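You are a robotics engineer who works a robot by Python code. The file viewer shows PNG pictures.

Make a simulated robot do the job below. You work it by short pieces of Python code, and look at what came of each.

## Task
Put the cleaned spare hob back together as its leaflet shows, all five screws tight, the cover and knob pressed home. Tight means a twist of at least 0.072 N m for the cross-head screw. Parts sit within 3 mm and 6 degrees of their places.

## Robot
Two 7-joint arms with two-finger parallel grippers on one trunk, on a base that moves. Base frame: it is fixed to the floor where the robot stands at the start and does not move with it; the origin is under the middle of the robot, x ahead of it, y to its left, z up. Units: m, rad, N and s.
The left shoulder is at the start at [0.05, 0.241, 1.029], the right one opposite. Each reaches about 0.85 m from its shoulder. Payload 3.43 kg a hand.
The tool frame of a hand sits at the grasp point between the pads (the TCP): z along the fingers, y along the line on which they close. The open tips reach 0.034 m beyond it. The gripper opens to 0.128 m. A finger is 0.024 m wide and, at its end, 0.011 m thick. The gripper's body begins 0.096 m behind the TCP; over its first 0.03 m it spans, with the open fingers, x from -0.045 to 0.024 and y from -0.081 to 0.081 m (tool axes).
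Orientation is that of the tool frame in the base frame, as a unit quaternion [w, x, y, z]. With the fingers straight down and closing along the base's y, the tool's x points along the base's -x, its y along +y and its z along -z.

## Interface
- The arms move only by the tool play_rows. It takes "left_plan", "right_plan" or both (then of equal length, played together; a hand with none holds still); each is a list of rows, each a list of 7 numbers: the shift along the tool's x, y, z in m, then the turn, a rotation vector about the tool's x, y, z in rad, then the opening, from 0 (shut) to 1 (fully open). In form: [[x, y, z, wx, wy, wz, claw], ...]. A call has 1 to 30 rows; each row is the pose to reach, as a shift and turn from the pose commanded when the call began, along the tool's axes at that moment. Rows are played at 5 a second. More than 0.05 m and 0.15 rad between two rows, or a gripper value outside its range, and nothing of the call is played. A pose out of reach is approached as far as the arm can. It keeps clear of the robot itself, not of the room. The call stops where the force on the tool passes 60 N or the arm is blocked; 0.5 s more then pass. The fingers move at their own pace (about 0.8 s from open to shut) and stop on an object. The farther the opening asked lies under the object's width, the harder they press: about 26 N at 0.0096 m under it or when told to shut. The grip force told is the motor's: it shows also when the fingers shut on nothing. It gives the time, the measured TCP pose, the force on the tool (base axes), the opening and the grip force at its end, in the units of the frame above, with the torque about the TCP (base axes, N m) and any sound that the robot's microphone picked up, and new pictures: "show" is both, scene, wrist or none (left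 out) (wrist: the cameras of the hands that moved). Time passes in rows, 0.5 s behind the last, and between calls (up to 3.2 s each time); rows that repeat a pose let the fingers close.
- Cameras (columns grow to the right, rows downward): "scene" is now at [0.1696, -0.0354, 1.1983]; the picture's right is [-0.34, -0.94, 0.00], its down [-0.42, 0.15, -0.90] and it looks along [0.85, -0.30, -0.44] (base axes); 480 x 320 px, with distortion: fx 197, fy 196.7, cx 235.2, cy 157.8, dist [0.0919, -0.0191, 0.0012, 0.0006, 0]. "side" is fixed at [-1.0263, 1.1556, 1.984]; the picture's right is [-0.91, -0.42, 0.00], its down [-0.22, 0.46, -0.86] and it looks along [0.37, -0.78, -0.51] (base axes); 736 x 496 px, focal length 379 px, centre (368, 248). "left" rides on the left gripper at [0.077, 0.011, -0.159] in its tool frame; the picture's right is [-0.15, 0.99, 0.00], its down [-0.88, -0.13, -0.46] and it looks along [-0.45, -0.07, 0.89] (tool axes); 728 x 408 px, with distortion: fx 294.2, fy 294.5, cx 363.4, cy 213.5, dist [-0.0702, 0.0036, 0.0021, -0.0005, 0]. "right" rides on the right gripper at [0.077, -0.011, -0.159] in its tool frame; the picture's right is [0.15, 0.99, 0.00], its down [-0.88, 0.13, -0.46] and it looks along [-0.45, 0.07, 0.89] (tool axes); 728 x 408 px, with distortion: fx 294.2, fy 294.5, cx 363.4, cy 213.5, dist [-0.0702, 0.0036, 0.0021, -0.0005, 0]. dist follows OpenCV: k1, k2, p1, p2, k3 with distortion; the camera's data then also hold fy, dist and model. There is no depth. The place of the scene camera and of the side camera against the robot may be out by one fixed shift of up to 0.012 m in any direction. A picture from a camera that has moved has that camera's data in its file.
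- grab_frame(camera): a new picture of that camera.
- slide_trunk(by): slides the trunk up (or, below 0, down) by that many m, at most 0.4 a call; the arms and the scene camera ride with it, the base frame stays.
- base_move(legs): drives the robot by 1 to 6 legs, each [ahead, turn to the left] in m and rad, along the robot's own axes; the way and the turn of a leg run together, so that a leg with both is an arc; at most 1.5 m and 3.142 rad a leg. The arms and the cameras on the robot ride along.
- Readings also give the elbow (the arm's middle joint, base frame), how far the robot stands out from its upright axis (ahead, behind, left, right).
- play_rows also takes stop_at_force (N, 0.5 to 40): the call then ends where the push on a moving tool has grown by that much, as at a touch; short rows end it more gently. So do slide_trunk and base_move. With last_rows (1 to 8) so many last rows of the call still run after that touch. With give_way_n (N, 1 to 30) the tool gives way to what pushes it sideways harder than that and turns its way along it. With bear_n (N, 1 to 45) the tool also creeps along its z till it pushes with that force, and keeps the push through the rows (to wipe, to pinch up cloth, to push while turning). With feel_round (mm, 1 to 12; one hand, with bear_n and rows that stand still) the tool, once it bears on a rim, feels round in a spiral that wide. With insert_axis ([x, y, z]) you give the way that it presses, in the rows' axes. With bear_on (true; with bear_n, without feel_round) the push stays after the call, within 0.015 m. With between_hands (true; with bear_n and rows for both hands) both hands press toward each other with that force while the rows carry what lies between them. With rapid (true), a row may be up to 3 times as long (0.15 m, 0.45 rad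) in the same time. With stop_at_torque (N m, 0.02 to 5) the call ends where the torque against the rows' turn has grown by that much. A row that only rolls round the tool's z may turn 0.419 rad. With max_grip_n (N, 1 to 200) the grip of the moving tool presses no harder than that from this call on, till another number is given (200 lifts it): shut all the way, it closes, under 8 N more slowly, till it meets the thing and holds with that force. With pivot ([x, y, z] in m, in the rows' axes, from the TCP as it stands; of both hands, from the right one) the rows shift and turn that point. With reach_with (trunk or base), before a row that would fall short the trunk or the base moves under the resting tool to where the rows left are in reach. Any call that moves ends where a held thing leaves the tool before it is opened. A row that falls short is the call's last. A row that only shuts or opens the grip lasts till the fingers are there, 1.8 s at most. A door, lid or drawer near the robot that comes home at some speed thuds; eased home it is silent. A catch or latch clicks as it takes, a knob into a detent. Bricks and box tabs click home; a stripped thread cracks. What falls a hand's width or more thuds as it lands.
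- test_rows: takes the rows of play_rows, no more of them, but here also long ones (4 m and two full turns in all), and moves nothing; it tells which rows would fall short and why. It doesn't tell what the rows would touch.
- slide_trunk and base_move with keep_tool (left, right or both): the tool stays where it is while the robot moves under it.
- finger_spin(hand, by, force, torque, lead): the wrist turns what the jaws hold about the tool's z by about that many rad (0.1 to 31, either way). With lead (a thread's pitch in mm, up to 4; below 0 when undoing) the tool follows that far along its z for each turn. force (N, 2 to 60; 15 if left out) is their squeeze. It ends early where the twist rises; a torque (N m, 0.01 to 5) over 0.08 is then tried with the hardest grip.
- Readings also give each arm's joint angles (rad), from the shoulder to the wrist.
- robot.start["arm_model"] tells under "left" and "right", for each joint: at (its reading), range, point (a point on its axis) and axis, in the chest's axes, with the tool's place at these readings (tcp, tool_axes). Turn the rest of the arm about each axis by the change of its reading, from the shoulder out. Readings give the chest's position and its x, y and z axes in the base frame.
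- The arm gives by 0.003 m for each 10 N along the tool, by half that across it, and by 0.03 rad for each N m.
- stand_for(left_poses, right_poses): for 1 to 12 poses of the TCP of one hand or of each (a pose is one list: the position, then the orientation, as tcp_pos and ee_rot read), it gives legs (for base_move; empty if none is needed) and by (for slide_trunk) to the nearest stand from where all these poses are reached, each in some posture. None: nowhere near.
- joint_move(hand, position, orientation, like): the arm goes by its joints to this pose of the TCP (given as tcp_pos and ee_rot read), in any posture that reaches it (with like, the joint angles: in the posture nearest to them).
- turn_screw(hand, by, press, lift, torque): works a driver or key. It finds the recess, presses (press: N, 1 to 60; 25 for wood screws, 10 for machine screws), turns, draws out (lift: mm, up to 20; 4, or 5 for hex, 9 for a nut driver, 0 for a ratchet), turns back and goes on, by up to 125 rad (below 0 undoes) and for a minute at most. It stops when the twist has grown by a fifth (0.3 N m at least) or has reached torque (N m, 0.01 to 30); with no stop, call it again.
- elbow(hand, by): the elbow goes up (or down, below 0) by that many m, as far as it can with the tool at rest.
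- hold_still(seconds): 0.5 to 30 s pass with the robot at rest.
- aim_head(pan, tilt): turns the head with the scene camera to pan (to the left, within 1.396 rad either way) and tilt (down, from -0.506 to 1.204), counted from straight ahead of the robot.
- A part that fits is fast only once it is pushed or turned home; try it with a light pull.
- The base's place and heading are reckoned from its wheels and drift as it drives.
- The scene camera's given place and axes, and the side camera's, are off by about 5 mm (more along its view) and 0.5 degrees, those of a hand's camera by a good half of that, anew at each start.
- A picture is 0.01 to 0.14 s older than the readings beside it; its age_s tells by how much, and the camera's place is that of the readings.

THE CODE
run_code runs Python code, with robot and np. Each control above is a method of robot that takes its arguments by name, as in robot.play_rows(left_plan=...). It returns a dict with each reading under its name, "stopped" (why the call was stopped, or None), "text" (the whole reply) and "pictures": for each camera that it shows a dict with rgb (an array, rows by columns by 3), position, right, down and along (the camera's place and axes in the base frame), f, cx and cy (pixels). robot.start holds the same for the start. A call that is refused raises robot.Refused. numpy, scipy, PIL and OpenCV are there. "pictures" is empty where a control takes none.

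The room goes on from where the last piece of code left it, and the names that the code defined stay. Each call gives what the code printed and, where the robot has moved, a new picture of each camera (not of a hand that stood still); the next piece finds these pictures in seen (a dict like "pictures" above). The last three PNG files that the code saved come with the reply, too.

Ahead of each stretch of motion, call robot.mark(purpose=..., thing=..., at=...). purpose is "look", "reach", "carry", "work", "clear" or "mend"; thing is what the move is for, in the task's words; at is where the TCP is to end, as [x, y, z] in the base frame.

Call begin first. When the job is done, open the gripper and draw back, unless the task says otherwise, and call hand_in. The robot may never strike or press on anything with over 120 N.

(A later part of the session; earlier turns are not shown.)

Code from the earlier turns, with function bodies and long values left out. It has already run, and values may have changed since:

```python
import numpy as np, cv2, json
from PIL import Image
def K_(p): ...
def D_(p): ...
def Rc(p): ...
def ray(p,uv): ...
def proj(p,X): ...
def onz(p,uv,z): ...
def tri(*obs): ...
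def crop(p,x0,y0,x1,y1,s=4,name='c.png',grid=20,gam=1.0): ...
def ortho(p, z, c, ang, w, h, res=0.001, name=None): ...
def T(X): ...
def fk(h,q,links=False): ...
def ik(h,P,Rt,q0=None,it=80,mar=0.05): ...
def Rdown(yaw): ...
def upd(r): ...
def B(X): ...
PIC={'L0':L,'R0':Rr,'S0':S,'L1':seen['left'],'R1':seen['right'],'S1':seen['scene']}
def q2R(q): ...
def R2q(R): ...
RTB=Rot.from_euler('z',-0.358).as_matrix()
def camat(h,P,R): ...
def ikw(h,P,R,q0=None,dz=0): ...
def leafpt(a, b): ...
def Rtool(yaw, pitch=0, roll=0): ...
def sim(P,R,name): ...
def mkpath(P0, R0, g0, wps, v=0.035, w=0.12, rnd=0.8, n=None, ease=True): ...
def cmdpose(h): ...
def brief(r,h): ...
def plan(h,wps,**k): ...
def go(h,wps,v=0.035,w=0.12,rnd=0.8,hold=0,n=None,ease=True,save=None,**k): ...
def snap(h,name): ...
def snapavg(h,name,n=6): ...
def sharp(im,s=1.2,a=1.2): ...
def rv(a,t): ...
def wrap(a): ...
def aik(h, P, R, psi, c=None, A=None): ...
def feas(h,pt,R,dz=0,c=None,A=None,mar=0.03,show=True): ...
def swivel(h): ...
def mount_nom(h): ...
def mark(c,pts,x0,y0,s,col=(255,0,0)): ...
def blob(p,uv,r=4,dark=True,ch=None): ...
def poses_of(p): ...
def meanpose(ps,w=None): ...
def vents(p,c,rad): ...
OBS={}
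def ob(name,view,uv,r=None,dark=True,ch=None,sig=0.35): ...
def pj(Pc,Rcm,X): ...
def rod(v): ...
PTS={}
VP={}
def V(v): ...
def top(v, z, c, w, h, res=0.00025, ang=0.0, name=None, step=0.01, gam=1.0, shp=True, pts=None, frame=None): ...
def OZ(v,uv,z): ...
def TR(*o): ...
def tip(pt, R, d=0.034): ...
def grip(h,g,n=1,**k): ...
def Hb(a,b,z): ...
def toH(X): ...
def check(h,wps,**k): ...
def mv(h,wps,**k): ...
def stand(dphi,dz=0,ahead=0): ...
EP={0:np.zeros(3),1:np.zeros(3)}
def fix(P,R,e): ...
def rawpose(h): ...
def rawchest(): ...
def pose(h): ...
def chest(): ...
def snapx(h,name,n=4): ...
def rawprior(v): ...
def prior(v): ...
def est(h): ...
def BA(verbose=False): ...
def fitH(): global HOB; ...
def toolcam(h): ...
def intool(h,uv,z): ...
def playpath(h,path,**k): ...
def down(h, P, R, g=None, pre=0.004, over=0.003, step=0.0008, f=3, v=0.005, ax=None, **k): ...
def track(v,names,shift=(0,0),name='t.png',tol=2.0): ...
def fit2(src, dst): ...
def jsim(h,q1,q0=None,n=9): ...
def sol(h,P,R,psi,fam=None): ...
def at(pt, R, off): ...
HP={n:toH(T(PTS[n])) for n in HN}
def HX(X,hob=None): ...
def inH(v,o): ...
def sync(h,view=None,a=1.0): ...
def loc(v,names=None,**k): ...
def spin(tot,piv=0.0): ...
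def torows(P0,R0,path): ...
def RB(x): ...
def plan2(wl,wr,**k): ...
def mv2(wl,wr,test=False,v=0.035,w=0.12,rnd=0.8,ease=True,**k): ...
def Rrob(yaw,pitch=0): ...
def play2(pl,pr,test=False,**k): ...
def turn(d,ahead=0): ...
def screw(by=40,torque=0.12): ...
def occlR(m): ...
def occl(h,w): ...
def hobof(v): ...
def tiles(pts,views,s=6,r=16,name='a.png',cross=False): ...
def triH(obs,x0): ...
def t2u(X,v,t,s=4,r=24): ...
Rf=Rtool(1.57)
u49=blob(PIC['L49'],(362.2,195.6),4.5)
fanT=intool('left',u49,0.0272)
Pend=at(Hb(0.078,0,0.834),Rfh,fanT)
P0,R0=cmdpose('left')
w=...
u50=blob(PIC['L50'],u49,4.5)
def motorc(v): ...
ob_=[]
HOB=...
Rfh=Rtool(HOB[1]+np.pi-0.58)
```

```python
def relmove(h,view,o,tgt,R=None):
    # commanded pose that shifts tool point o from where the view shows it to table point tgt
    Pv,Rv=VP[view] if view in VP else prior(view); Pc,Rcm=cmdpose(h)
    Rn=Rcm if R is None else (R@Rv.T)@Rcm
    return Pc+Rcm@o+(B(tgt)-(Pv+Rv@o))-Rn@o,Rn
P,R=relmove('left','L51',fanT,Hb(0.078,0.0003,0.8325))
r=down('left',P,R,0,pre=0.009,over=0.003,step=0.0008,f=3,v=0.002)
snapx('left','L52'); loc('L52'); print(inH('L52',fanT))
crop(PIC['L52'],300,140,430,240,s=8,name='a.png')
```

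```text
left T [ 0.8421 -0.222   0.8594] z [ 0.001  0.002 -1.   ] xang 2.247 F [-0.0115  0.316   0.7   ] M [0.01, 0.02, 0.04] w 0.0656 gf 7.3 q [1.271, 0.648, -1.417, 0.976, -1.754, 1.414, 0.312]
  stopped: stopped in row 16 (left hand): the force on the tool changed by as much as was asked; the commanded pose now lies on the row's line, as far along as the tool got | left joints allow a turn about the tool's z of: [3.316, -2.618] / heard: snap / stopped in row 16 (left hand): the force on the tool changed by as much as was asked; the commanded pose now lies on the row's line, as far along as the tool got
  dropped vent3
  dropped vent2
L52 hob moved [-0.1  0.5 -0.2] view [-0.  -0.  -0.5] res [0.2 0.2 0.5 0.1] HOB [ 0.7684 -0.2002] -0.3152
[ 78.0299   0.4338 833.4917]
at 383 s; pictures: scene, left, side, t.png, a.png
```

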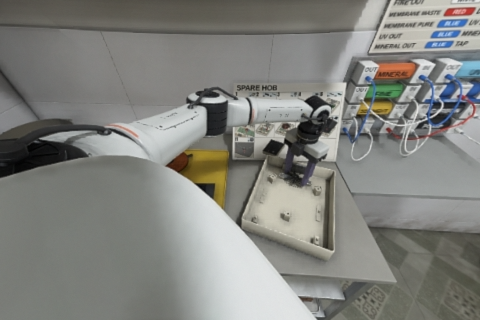

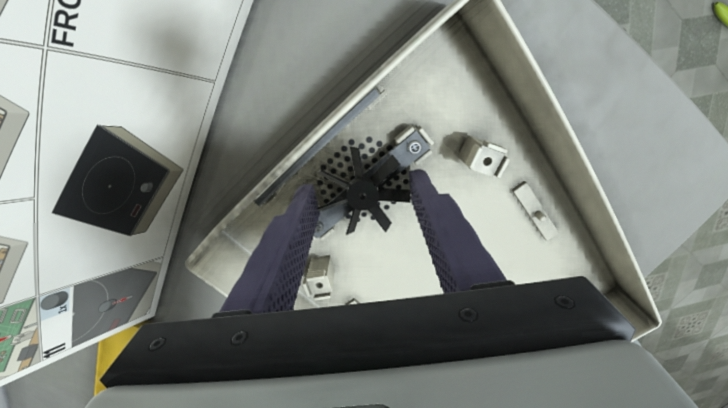

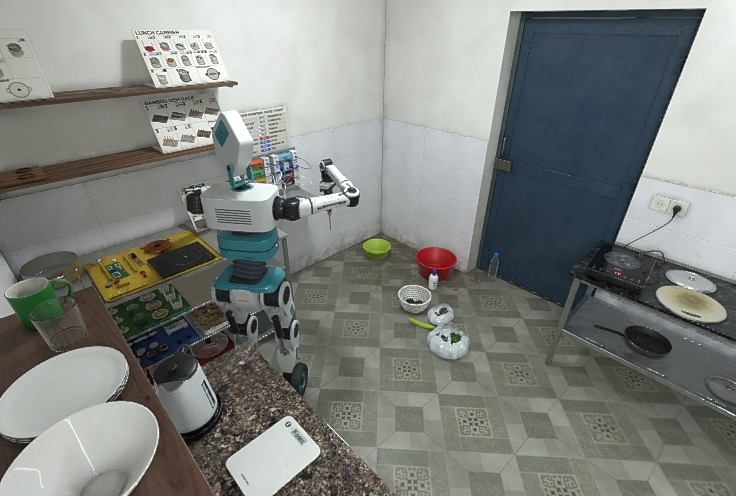

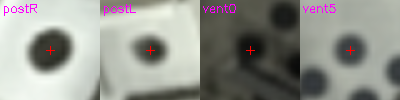

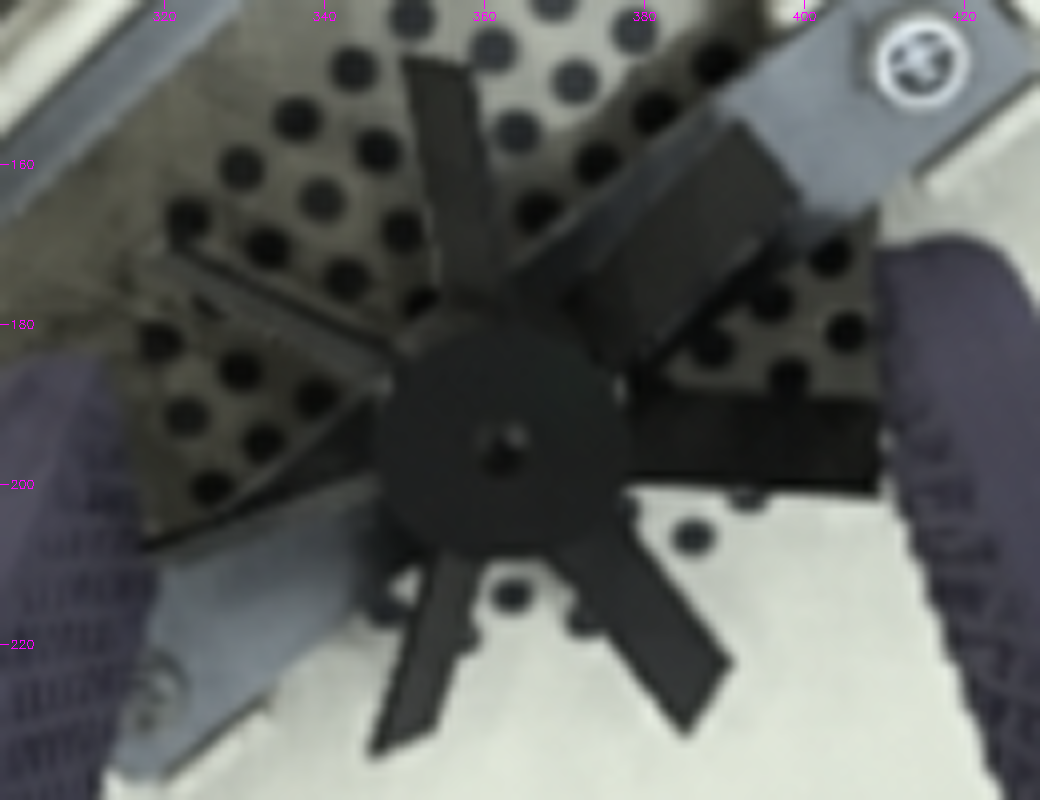

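```python
robot.mark(purpose='work',thing='fan',at=pose('left')[0].tolist())
P,R=cmdpose('left')
r=playpath('left',[(P+[0,0,0.0005*i],R,0) for i in range(1,7)],stop_at_force=2)
snapx('left','L53'); loc('L53'); print(inH('L53',fanT))
crop(PIC['L53'],300,140,430,240,s=8,name='a.png')
```

```text
left T [ 0.8421 -0.222   0.8594] z [ 0.001  0.002 -1.   ] xang 2.247 F [ 0.3511 -0.0822  0.2   ] M [0.02, 0.05, 0.01] w 0.0656 gf 7.5 q [1.271, 0.648, -1.417, 0.974, -1.754, 1.414, 0.312]
  stopped: stopped in row 4 (left hand): the force on the tool changed by as much as was asked; the commanded pose now lies on the row's line, as far along as the tool got | left joints allow a turn about the tool's z of: [3.316, -2.618] / stopped in row 4 (left hand): the force on the tool changed by as much as was asked; the commanded pose now lies on the row's line, as far along as the tool got
  dropped vent3
  dropped vent2
L53 hob moved [0.2 0.  0.6] view [-0.   0.  -0.4] res [0.2 0.2 0.4 0.1] HOB [ 0.7686 -0.2002] -0.3147
[ 78.0189   0.4244 833.5002]
at 384 s; pictures: scene, side, t.png, a.png
```

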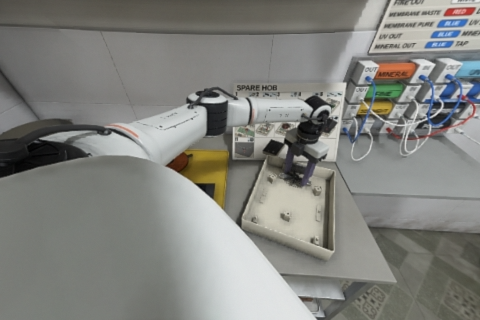

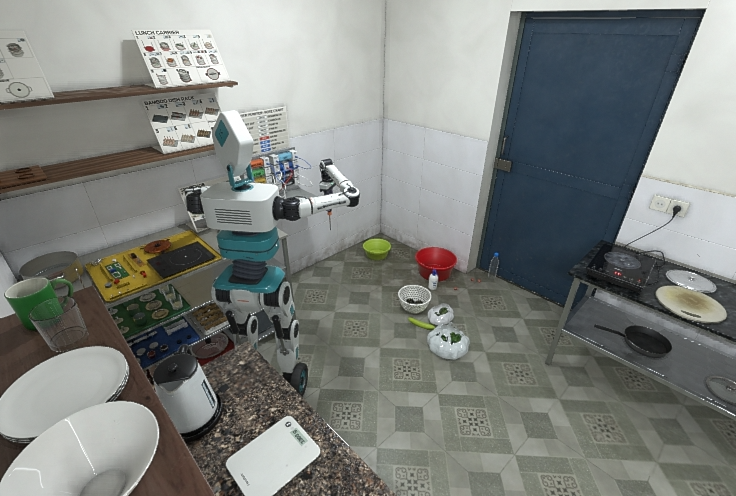

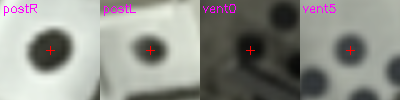

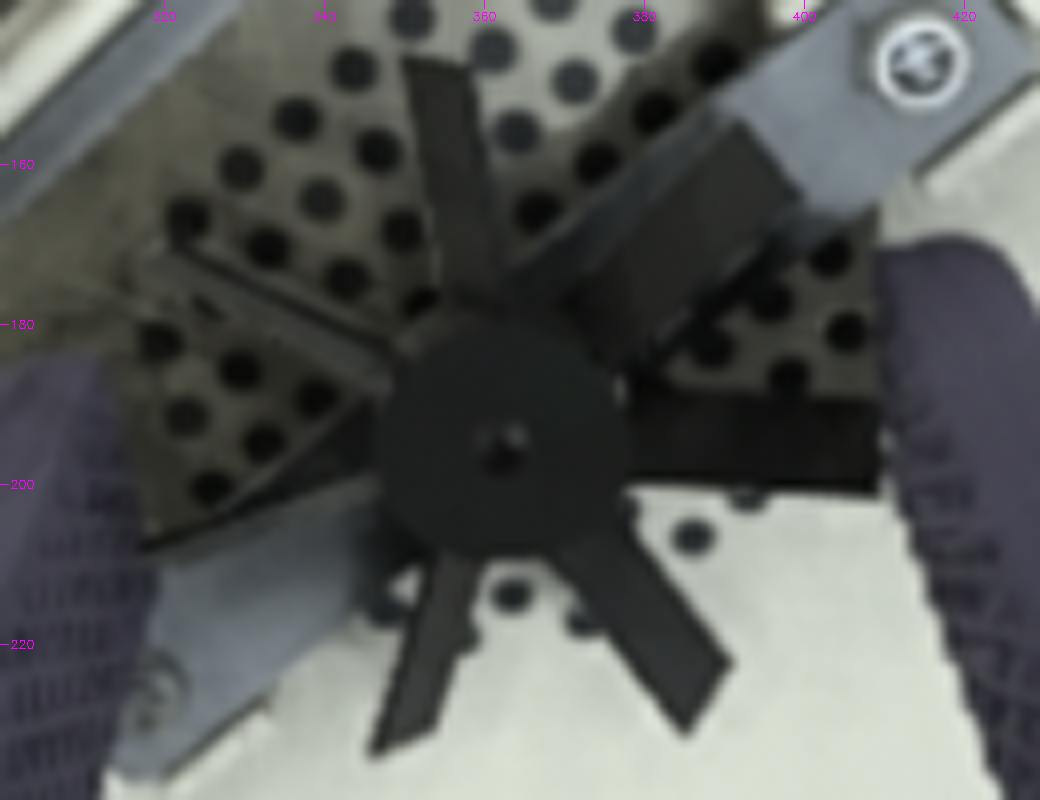

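```python
for v in PIC:
    if v[0]=='L' and 'hand' in PIC[v]:
        p=V(v); P,R=VP[v] if v in VP else prior(v); u=proj(p,B((0.85,0.45,0.81)))[0]; d=np.linalg.norm(p['position']-B((0.85,0.45,0.81)))
        if 0<u[0]<728 and 0<u[1]<330 and (B((0.85,0.45,0.81))-p['position'])@p['along']>0: print(v,T(p['position']).round(3),u.round(),round(d,3),v in VP)
```

```text
Traceback (most recent call last):
  File "code22", line 58, in V
    p=PIC[v]; P,R=VP[v] if v in VP else prior(v); t,M=CAL[p['hand']]; C=R@M
                                        ~~~~~^^^
  File "code31", line 22, in prior
    def prior(v): return fix(*rawprior(v),PIC[v]['ep'])
                              ~~~~~~~~^^^
  File "code31", line 20, in rawprior
    if 'prior' not in p: p['prior']=meanpose(poses_of(p))
                                             ~~~~~~~~^^^
  File "code21", line 16, in poses_of
    c,A=p['chest']; f,Rf=fk(h,p['q']); u,s,vt=np.linalg.svd(A@Rf)
        ~^^^^^^^^^
KeyError: 'chest'
at 384 s; pictures: none, as the robot has not moved
```

```python
def views(pt,ymax=300):
  for v in PIC:
    if v[0] in 'LR' and 'chest' in PIC[v]:
        p=V(v); X=B(pt); u=proj(p,X)[0]; d=np.linalg.norm(p['position']-X)
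        if 0<u[0]<728 and 0<u[1]<ymax and (X-p['position'])@p['along']>0.6*d: print(v,T(p['position']).round(3),u.round(),round(d,3),v in VP)
views((0.85,0.45,0.81))
```

```text
L6 [0.739 0.372 1.106] [267. 166.] 0.326 True
L7 [0.624 0.443 1.061] [110. 125.] 0.338 True
L8 [0.626 0.446 1.024] [ 71. 126.] 0.31 False
L9 [0.626 0.445 1.069] [113. 117.] 0.342 True
L10 [0.711 0.342 1.07 ] [271. 228.] 0.314 True
L21 [0.558 0.37  1.023] [ 59. 229.] 0.37 True
L22 [0.555 0.37  1.006] [ 39. 238.] 0.364 False
L23 [0.555 0.37  1.006] [ 40. 238.] 0.363 False
L24 [0.555 0.368 1.027] [ 60. 228.] 0.375 False
L25 [0.761 0.241 1.093] [334. 272.] 0.363 True
L33 [0.558 0.405 1.021] [ 34. 193.] 0.364 False
L35 [0.556 0.402 1.018] [ 30. 199.] 0.363 False
L40 [0.86  0.58  1.047] [534. 131.] 0.27 True
L41 [0.859 0.583 1.012] [567. 137.] 0.242 False
L42 [0.861 0.584 1.01 ] [570. 139.] 0.241 False
L43 [0.86  0.584 1.07 ] [526. 134.] 0.293 False
R2 [ 0.309 -0.435  1.204] [248.  25.] 1.109 True
R3 [ 0.374 -0.387  1.17 ] [242.  22.] 1.028 False
R4 [ 0.373 -0.389  1.168] [241.  23.] 1.029 False
R5 [ 0.373 -0.389  1.168] [241.  23.] 1.029 False
R10 [ 0.932 -0.211  1.169] [ 39. 289.] 0.756 True
at 384 s; pictures: none, as the robot has not moved
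```

```python
top('L6',0.805,(0.82,0.49),0.30,0.40,0.0004,name='a.png',step=0.02)
top('L43',0.805,(0.82,0.49),0.30,0.40,0.0004,name='b.png',step=0.02)
Image.fromarray(cv2.resize(sharp(PIC['L40']['rgb']),None,fx=2.2,fy=2.2,interpolation=cv2.INTER_CUBIC)).save('c.png')
```

```text
at 384 s; pictures: a.png, b.png, c.png
```

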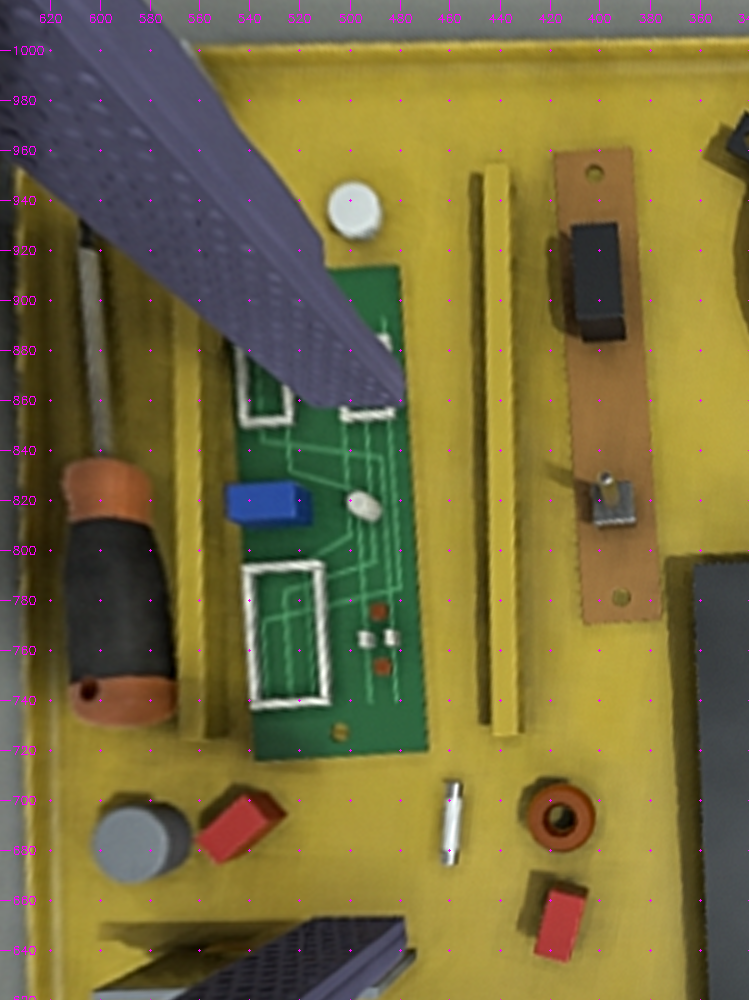

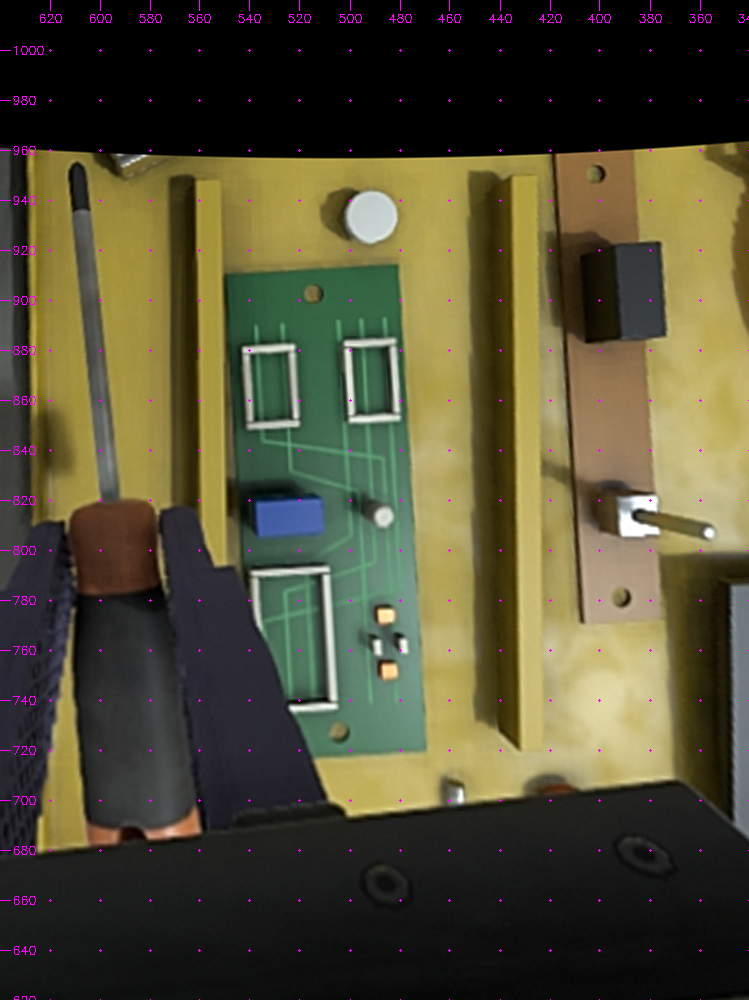

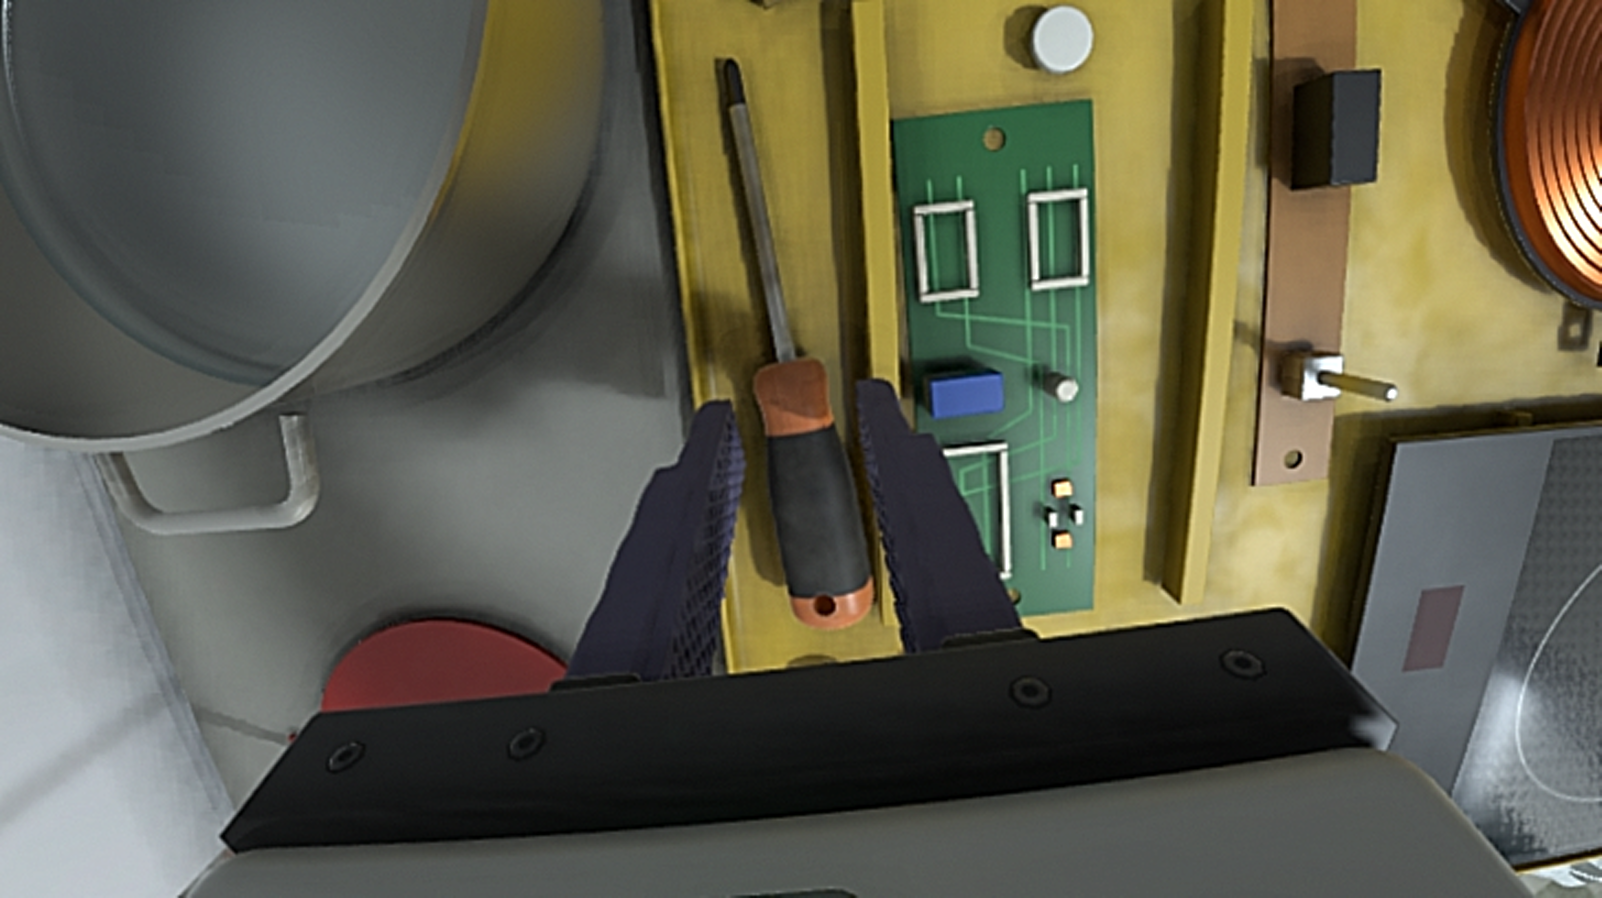

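```python
ims=[[top(v,z,(0.905,0.398),0.06,0.07,0.0002) for v in ('L6','L25','L10','L40','L43')] for z in (0.826,0.832)]
Image.fromarray(np.vstack([np.hstack(x) for x in ims])).save('a.png')
ims=[[top(v,z,(0.815,0.52),0.06,0.05,0.0002) for v in ('L6','L25','L10','L40','L43')] for z in (0.816,0.820)]
Image.fromarray(np.vstack([np.hstack(x) for x in ims])).save('b.png')
```

```text
at 384 s; pictures: a.png, b.png
```

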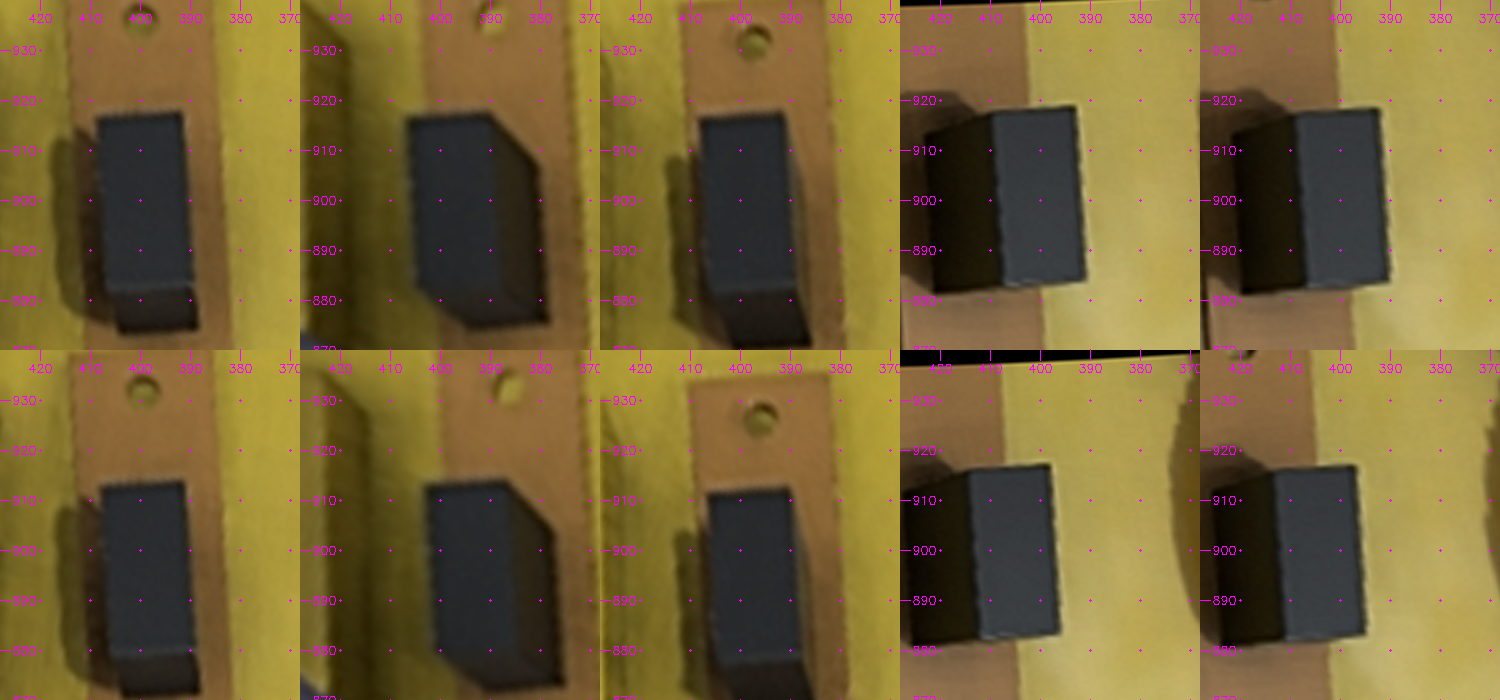

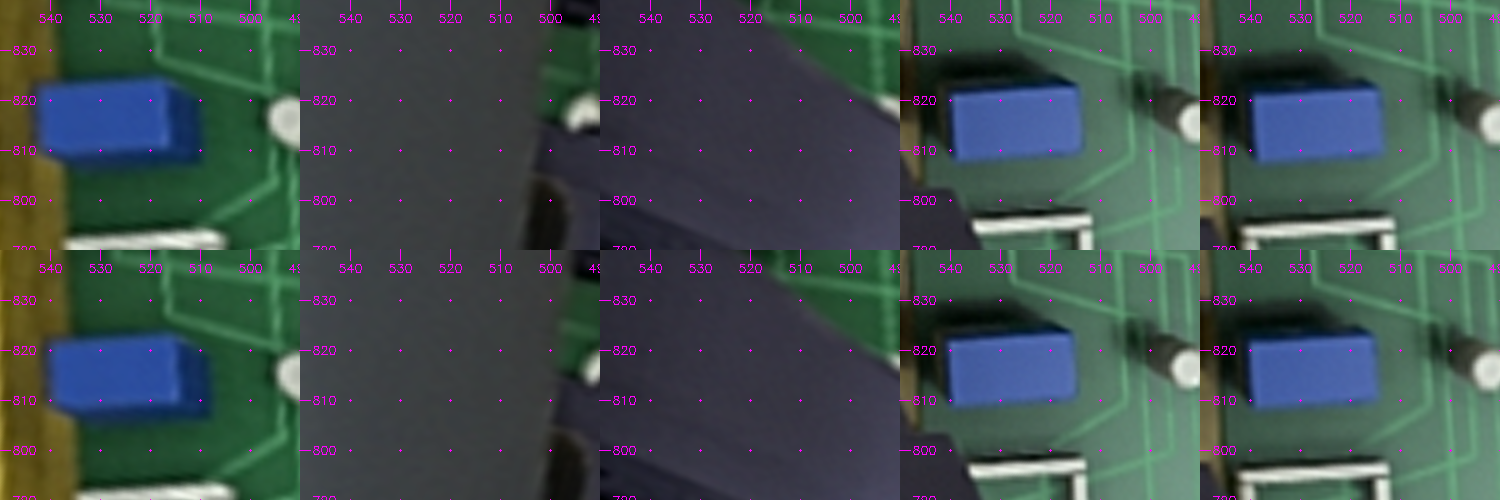

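```python
d=T(PTS['dispH1'])-T(PTS['dispH2']); ad=np.arctan2(d[1],d[0]); print(ad)
Rdp=Rtool(ad); sync('left','L53')
P0,R0=cmdpose('left')
w=[(P0+[0,0,0.001],R0,0.58),(P0+[0,0,0.045],R0,0.58),(tip((0.85,-0.12,0.91),Rtool(1.8)),Rtool(1.8),0.4),(tip((0.88,0.30,0.905),Rtool(0.4)),Rtool(0.4),0.25),(tip((0.897,0.3988,0.885),Rdp),Rdp,0.25),(tip((0.897,0.3988,0.848),Rdp),Rdp,0.25)]
print(check('left',w+[(tip((0.897,0.3988,0.811),Rdp),Rdp,0.25)]), len(plan('left',w)[0]))
print(feas('left',T(tip((0.897,0.3988,0.811),Rdp)),Rdp), swivel('left'))
```

```text
0.06535439241557876
TEST 26 left hand would fall short: row 24, 25, 26 (row 24: joint 7 at its end (1 is at the shoulder); short by 0.027 m and 0.017 rad; another posture of the arm reaches the last pose; with reach_with the robot looks for a place from which the rows are in reach)
False 25
BBBaaaaaaaaaaaaaa..|.aa............bBB 85.1670414294855
at 384 s; pictures: scene, side
```

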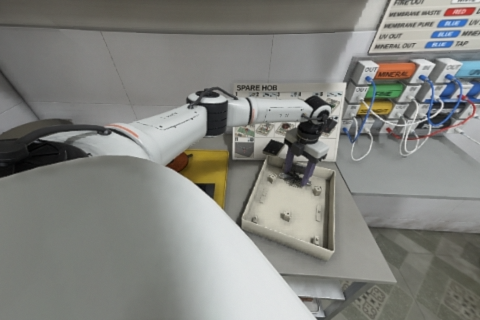

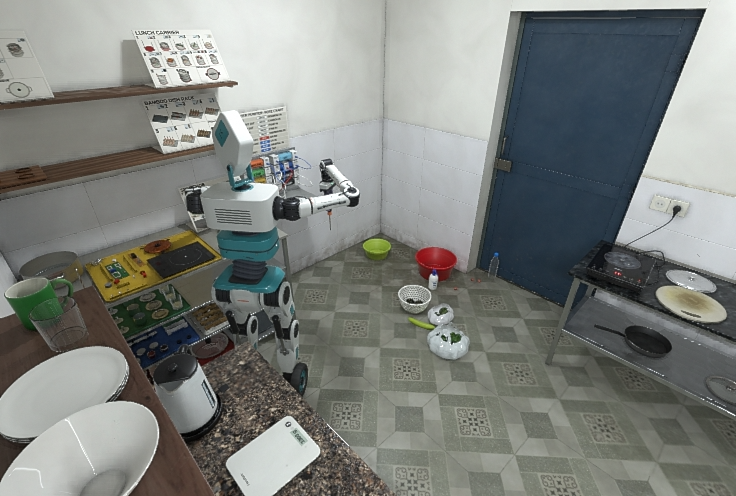

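```python
Rdp=Rtool(ad+np.pi/2)
w=[(P0+[0,0,0.001],R0,0.58),(P0+[0,0,0.045],R0,0.58),(tip((0.85,-0.12,0.91),Rtool(2.1)),Rtool(2.1),0.5),(tip((0.89,0.31,0.905),Rtool(1.7)),Rtool(1.7),0.36),(tip((0.9008,0.399,0.885),Rdp),Rdp,0.36),(tip((0.9008,0.399,0.845),Rdp),Rdp,0.36)]
print(check('left',w+[(tip((0.9008,0.399,0.811),Rdp),Rdp,0.36)]), len(plan('left',w)[0]))
robot.mark(purpose='clear',thing='fan',at=(P0+[0,0,0.045]).tolist())
r=grip('left',0.58)
robot.mark(purpose='reach',thing='display board',at=tip((0.9008,0.399,0.811),Rdp).tolist())
r=mv('left',w[1:]); snapx('left','L54')
track('L54',['dispH1','dispH2','mbH1','mbH2','tabL','tabF'])
```

```text
True 25
left T [ 0.8421 -0.2221  0.8594] z [ 0.001  0.002 -1.   ] xang 2.247 F [ 0.1402 -0.3746 -0.5   ] M [-0.01, -0.01, 0.0] w 0.0747 gf 0.1 q [1.271, 0.648, -1.417, 0.974, -1.754, 1.414, 0.312]
  stopped: None | left joints allow a turn about the tool's z of: [3.316, -2.618]
left T [0.9015 0.4    0.8804] z [ 0.004 -0.005 -1.   ] xang 1.636 F [ 0.5734 -0.1058 -0.1   ] M [-0.03, 0.02, 0.04] w 0.0479 gf 0.2 q [1.262, 1.834, -1.854, 1.002, -1.155, 1.134, -1.559]
  stopped: None | left joints allow a turn about the tool's z of: [1.396, -4.538]
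  err mm [0.7 1.  1.4] rot [-0.0049 -0.004  -0.    ]
tabF out
L54 {'dispH1': (2.5, 0.3), 'dispH2': (2.9, -0.5), 'mbH1': (2.8, -0.5), 'mbH2': (2.1, -0.2), 'tabL': (2.6, 0.1)}
at 390 s; pictures: scene, left, side, t.png
```

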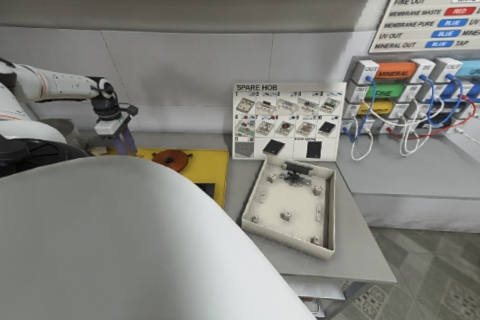

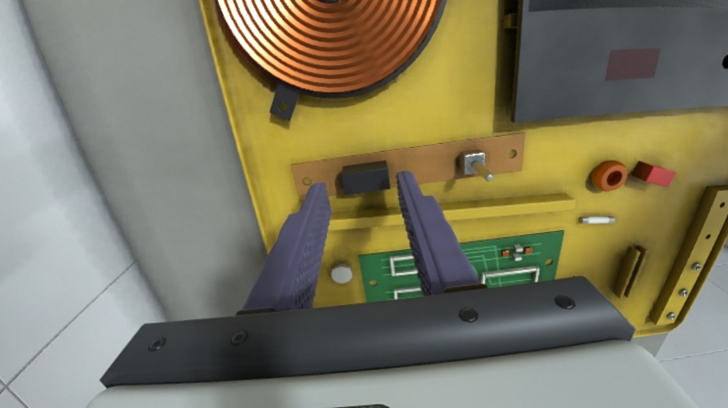

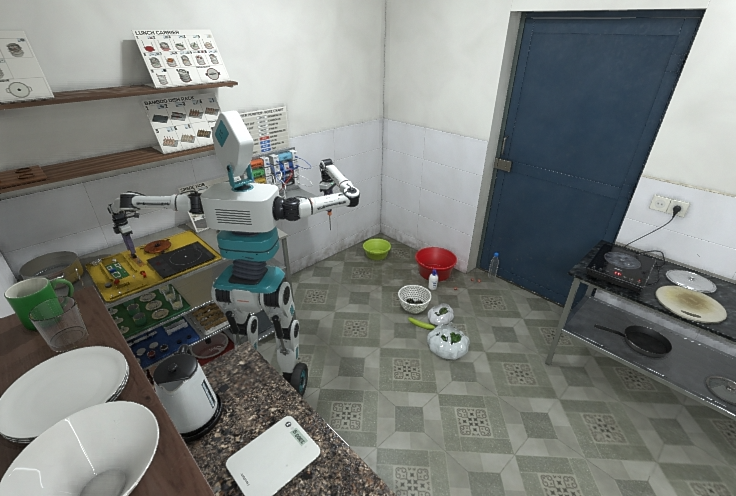

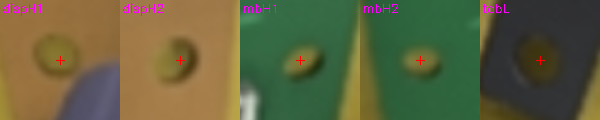

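```python
OBS['dispH1'].pop('L54');OBS['dispH2'].pop('L54')
BA(); print(EP[3]); print(T(VP['L54'][0]))
Image.fromarray(top('L54',0.825,(0.9,0.40),0.08,0.08,0.0002,pts=[(0.9008,0.399)])).save('a.png')
sync('left','L54',1.0)
r=mv('left',[(tip((0.9008,0.399,0.812),Rdp),Rdp,0.36)],v=0.008,stop_at_force=4)
if not r['stopped']:
    r=grip('left',0.0,n=2,max_grip_n=20); snapx('left','L55')
    crop(PIC['L55'],260,130,560,250,s=5,name='b.png')
```

```text
mountL [ 2.95  0.69  3.79 -3.1  -0.27 -3.67 -0.27] +- [0.37 0.3  0.52] R [ 2.51 -1.46 -3.26  0.06  1.21 -4.17 -0.49] chi2 71.1 dof 242 ep [-0.2  0.3 -2.6] [0.5 1.2 1.6]
[-0.0002  0.0003 -0.0026]
[0.9033 0.3998 0.8797]
left T [0.9005 0.3995 0.8437] z [-0.005  0.003 -1.   ] xang 1.635 F [ 0.1637 -0.1523 -0.9   ] M [0.0, 0.0, 0.03] w 0.0481 gf 0.1 q [1.257, 1.765, -2.0, 0.953, -1.042, 1.038, -1.593]
  stopped: None | left joints allow a turn about the tool's z of: [1.396, -4.538]
  err mm [-0.3  0.5 -2.3] rot [ 0.0033  0.005  -0.001 ]
left T [0.9005 0.3994 0.8437] z [-0.007  0.004 -1.   ] xang 1.635 F [0.7142 0.374  0.5   ] M [-0.01, 0.03, 0.01] w 0.0353 gf 17.4 q [1.257, 1.765, -1.998, 0.953, -1.042, 1.038, -1.592]
  stopped: None | left joints allow a turn about the tool's z of: [1.396, -4.538]
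at 394 s; pictures: scene, left, side, a.png, b.png
```

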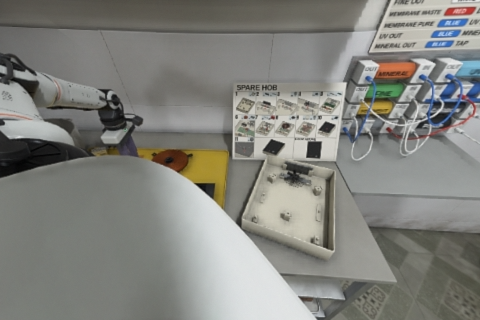

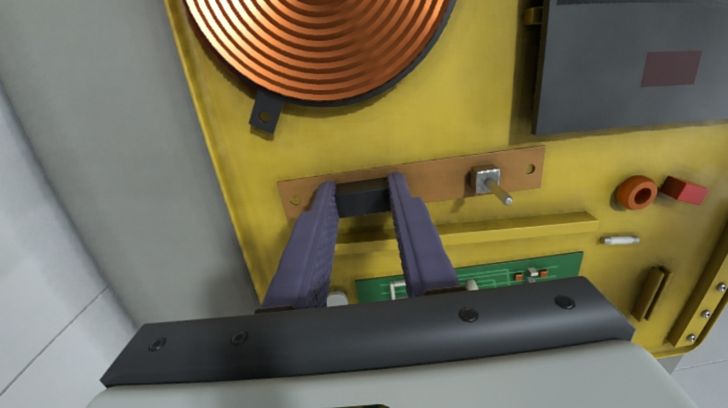

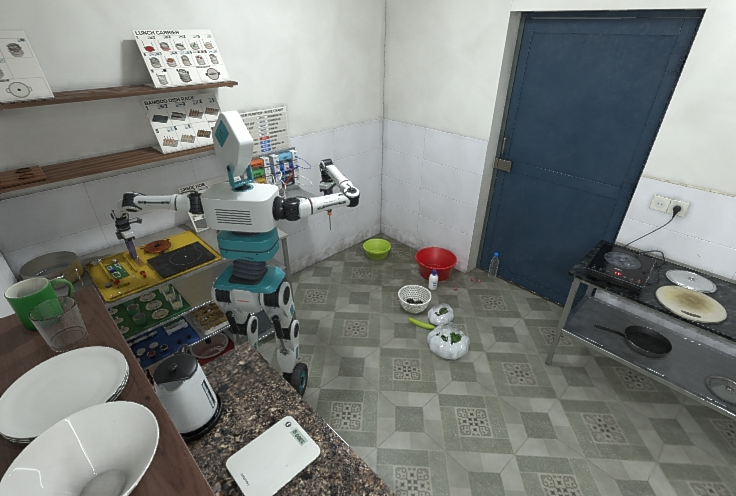

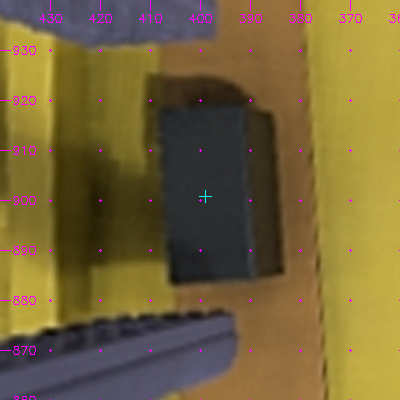

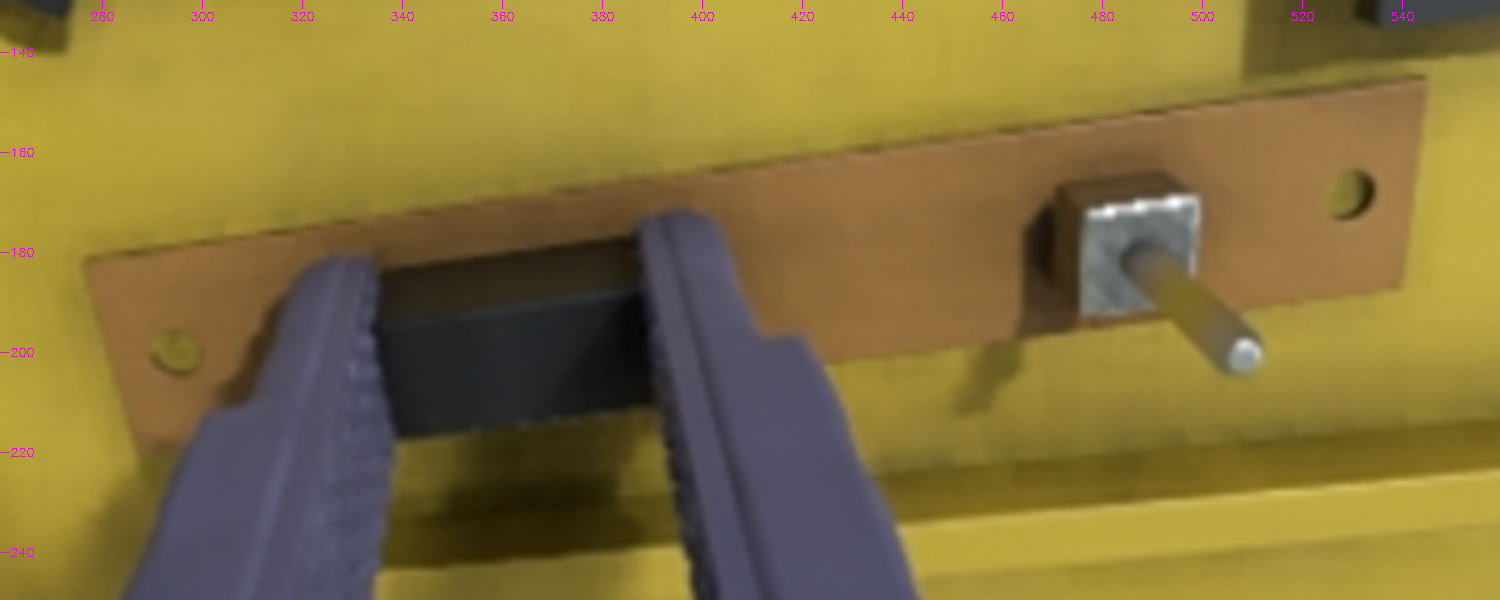

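```python
def holes2(u1,u2,D,h='left',dz=0.0):
    f=lambda z:np.linalg.norm(intool(h,u1,z)-intool(h,u2,z+dz))-D
    from scipy.optimize import brentq
    z=brentq(f,0.0,0.09); return intool(h,u1,z),intool(h,u2,z+dz)
print(T(prior('L55')[0]))
dT=holes2((295,200),(529.7,168.3),0.170); print(dT)
def pose2(src,dst,z):
    c,a=fit2(src,dst); R=Rtool(a); return B((c[0],c[1],z+np.mean([s[2] for s in src]))),R,a
Pe,Re,ae=pose2(dT,[Hb(*HP['dL']),Hb(*HP['dR'])],0.8315); print(T(Pe),ae, toH(T(Pe+Re@dT[0])),toH(T(Pe+Re@dT[1])))
P0,R0=cmdpose('left')
w=[(P0+[0,0,0.05],R0,0),(B((0.87,0.32,0.935)),Rtool(1.8),0),(B((0.70,-0.05,0.94)),Rtool(2.7),0),(Pe+[0,0,0.062],Re,0),(Pe+[0,0,0.019],Re,0)]
print(check('left',w+[(Pe,Re,0)],v=0.03))
```

```text
[0.9008 0.3985 0.8444]
(array([-0.0009, -0.0501,  0.0403]), array([-0.0004,  0.1199,  0.0403]))
[ 0.6508 -0.1252  0.8718] 2.8242207372632495 [-0.136   0.085   0.8315] [-0.136  -0.085   0.8315]
True
at 394 s; pictures: scene, side
```

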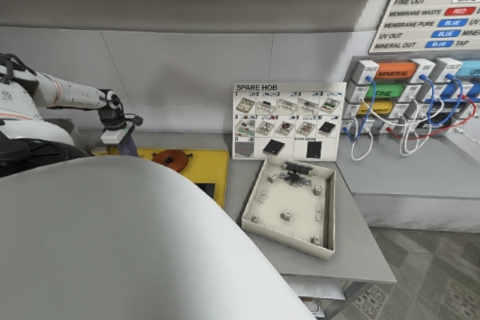

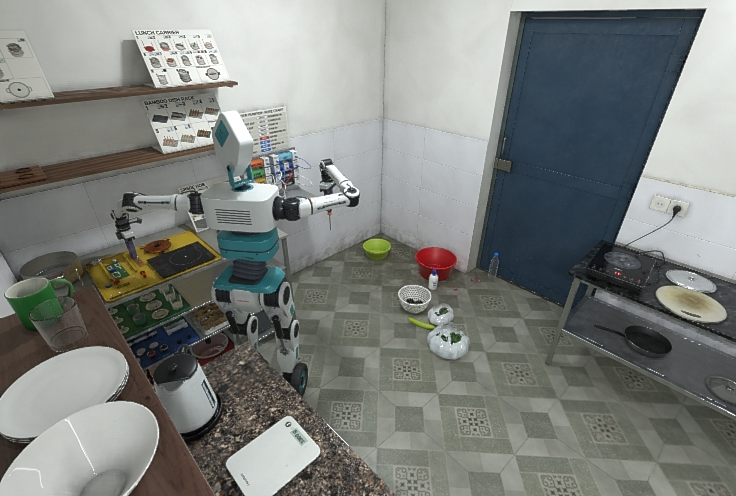

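```python
VP.pop('L53'); loc('L53',names=['postR','postL','vent0','vent5'])
Pe,Re,ae=pose2(dT,[Hb(*HP['dL']),Hb(*HP['dR'])],0.8315)
w=[(P0+[0,0,0.05],R0,0),(B((0.87,0.32,0.935)),Rtool(1.8),0),(B((0.70,-0.05,0.94)),Rtool(2.7),0),(Pe+[0,0,0.062],Re,0),(Pe+[0,0,0.019],Re,0)]
robot.mark(purpose='carry',thing='display board',at=Pe.tolist())
r=mv('left',w,v=0.03); snapx('left','L56'); loc('L56',names=['postF','postR','postL'])
crop(PIC['L56'],260,110,560,250,s=5,name='b.png')
```

```text
L53 hob moved [-0.7  0.5 -3.3] view [ 0.  -0.  -0.4] res [0.2 0.2 0.4 0.1] HOB [ 0.7679 -0.1997] -0.3179
left T [ 0.6499 -0.1258  0.8887] z [-0.004  0.004 -1.   ] xang 2.815 F [ 0.3154 -0.8429 -0.3   ] M [0.01, -0.01, 0.02] w 0.0353 gf 17.9 q [1.157, 1.021, -1.408, 2.044, -1.845, 1.499, 1.581]
  stopped: None | left joints allow a turn about the tool's z of: [4.538, -1.396]
  err mm [-0.4 -1.5 -2.1] rot [ 0.0039  0.0041 -0.0055]
L56 hob moved [-0.3 -0.5  1.3] view [ 0.  0. -0.] res [0.] HOB [ 0.7676 -0.2002] -0.3167
at 399 s; pictures: scene, left, side, t.png, b.png
```

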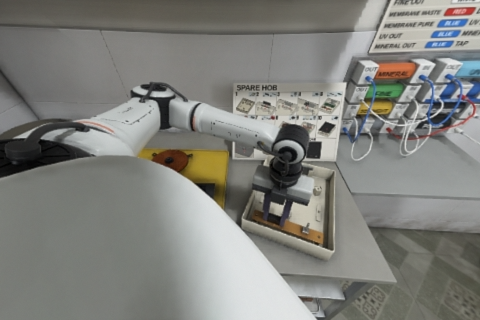

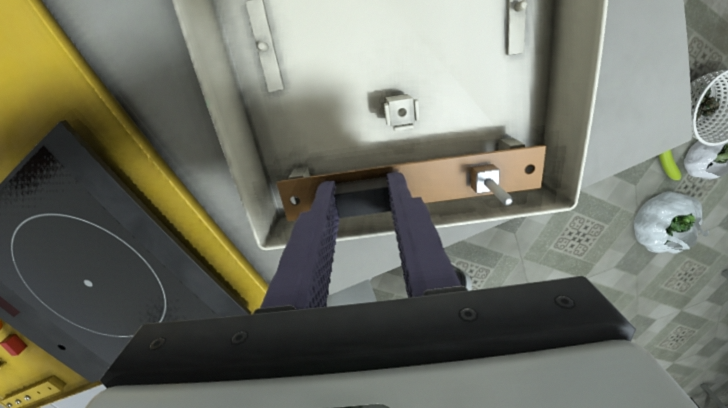

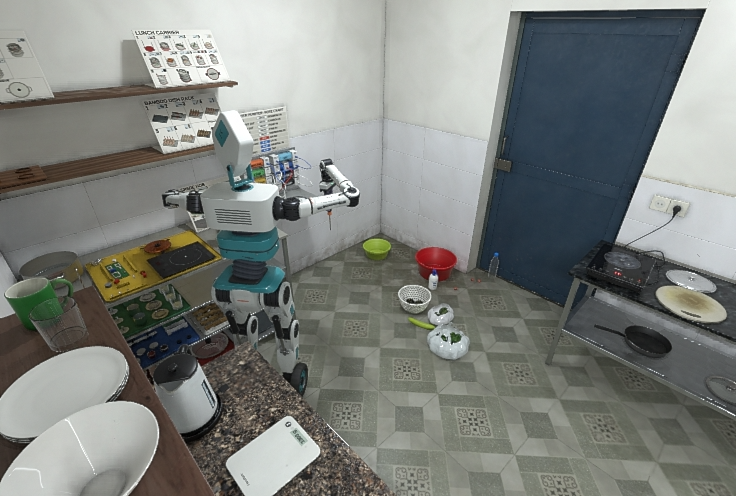

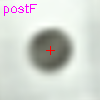

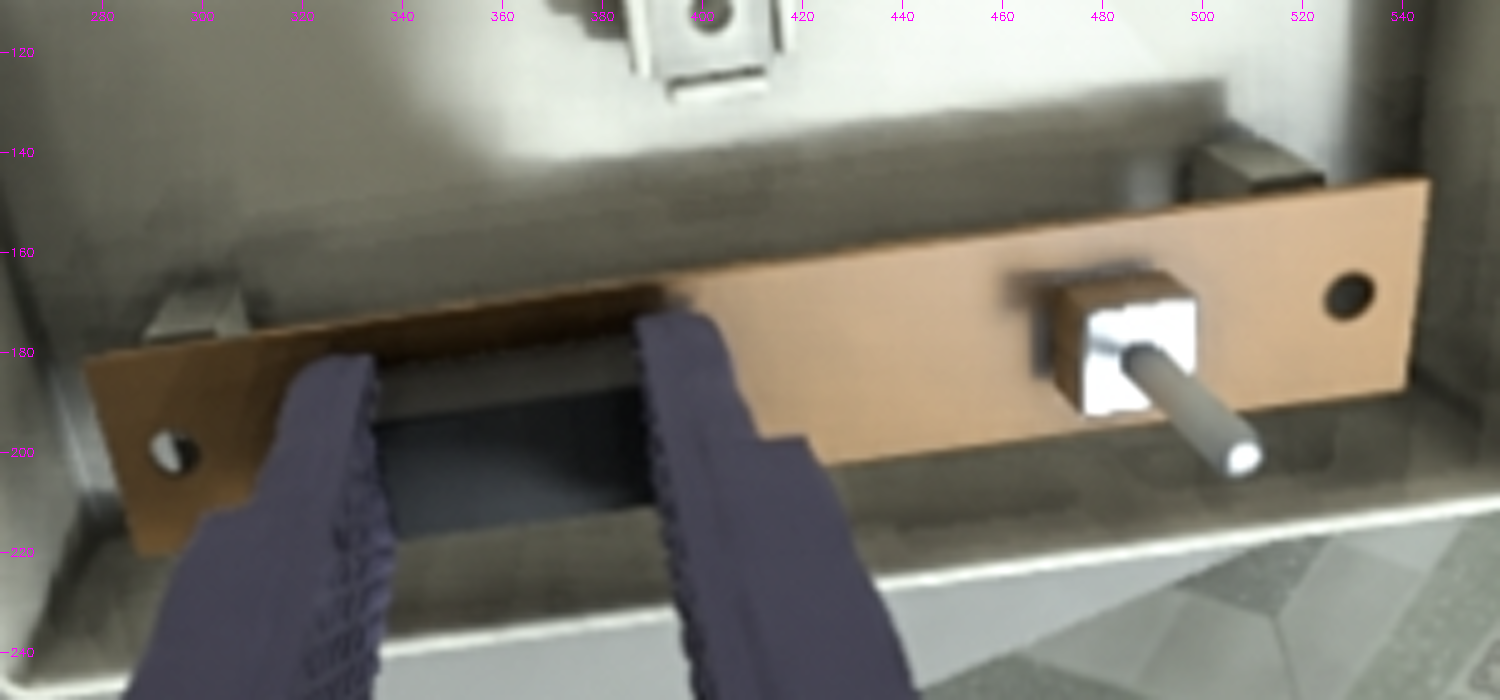

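```python
tiles({'mL':HP['mL'],'mR':HP['mR'],'dLe':(-0.124,0.085,0.8295),'dRe':(-0.124,-0.085,0.8295)},['L56'],s=10,r=14,cross=True,name='a.png')
im=np.array(Image.open('a.png')); Image.fromarray(np.hstack(np.split(im,4,0))).save('a.png')
Image.fromarray(top('L56',0.813,(-0.032,0),0.22,0.08,0.00015,frame=HOB,pts=[(-0.032,0.088),(-0.032,-0.088),(-0.062,0.082),(-0.062,0.094),(-0.062,-0.082),(-0.062,-0.094)])).save('b.png')
dT=holes2((294.7,200),(529.6,168.8),0.170); print(dT,[inH('L56',x) for x in dT])
```

```text
(array([-0.0008, -0.0503,  0.0401]), array([-0.0007,  0.1197,  0.0401])) [array([-135.7313,   84.6405,  849.2455]), array([-136.9928,  -85.3547,  848.9978])]
at 399 s; pictures: a.png, b.png
```

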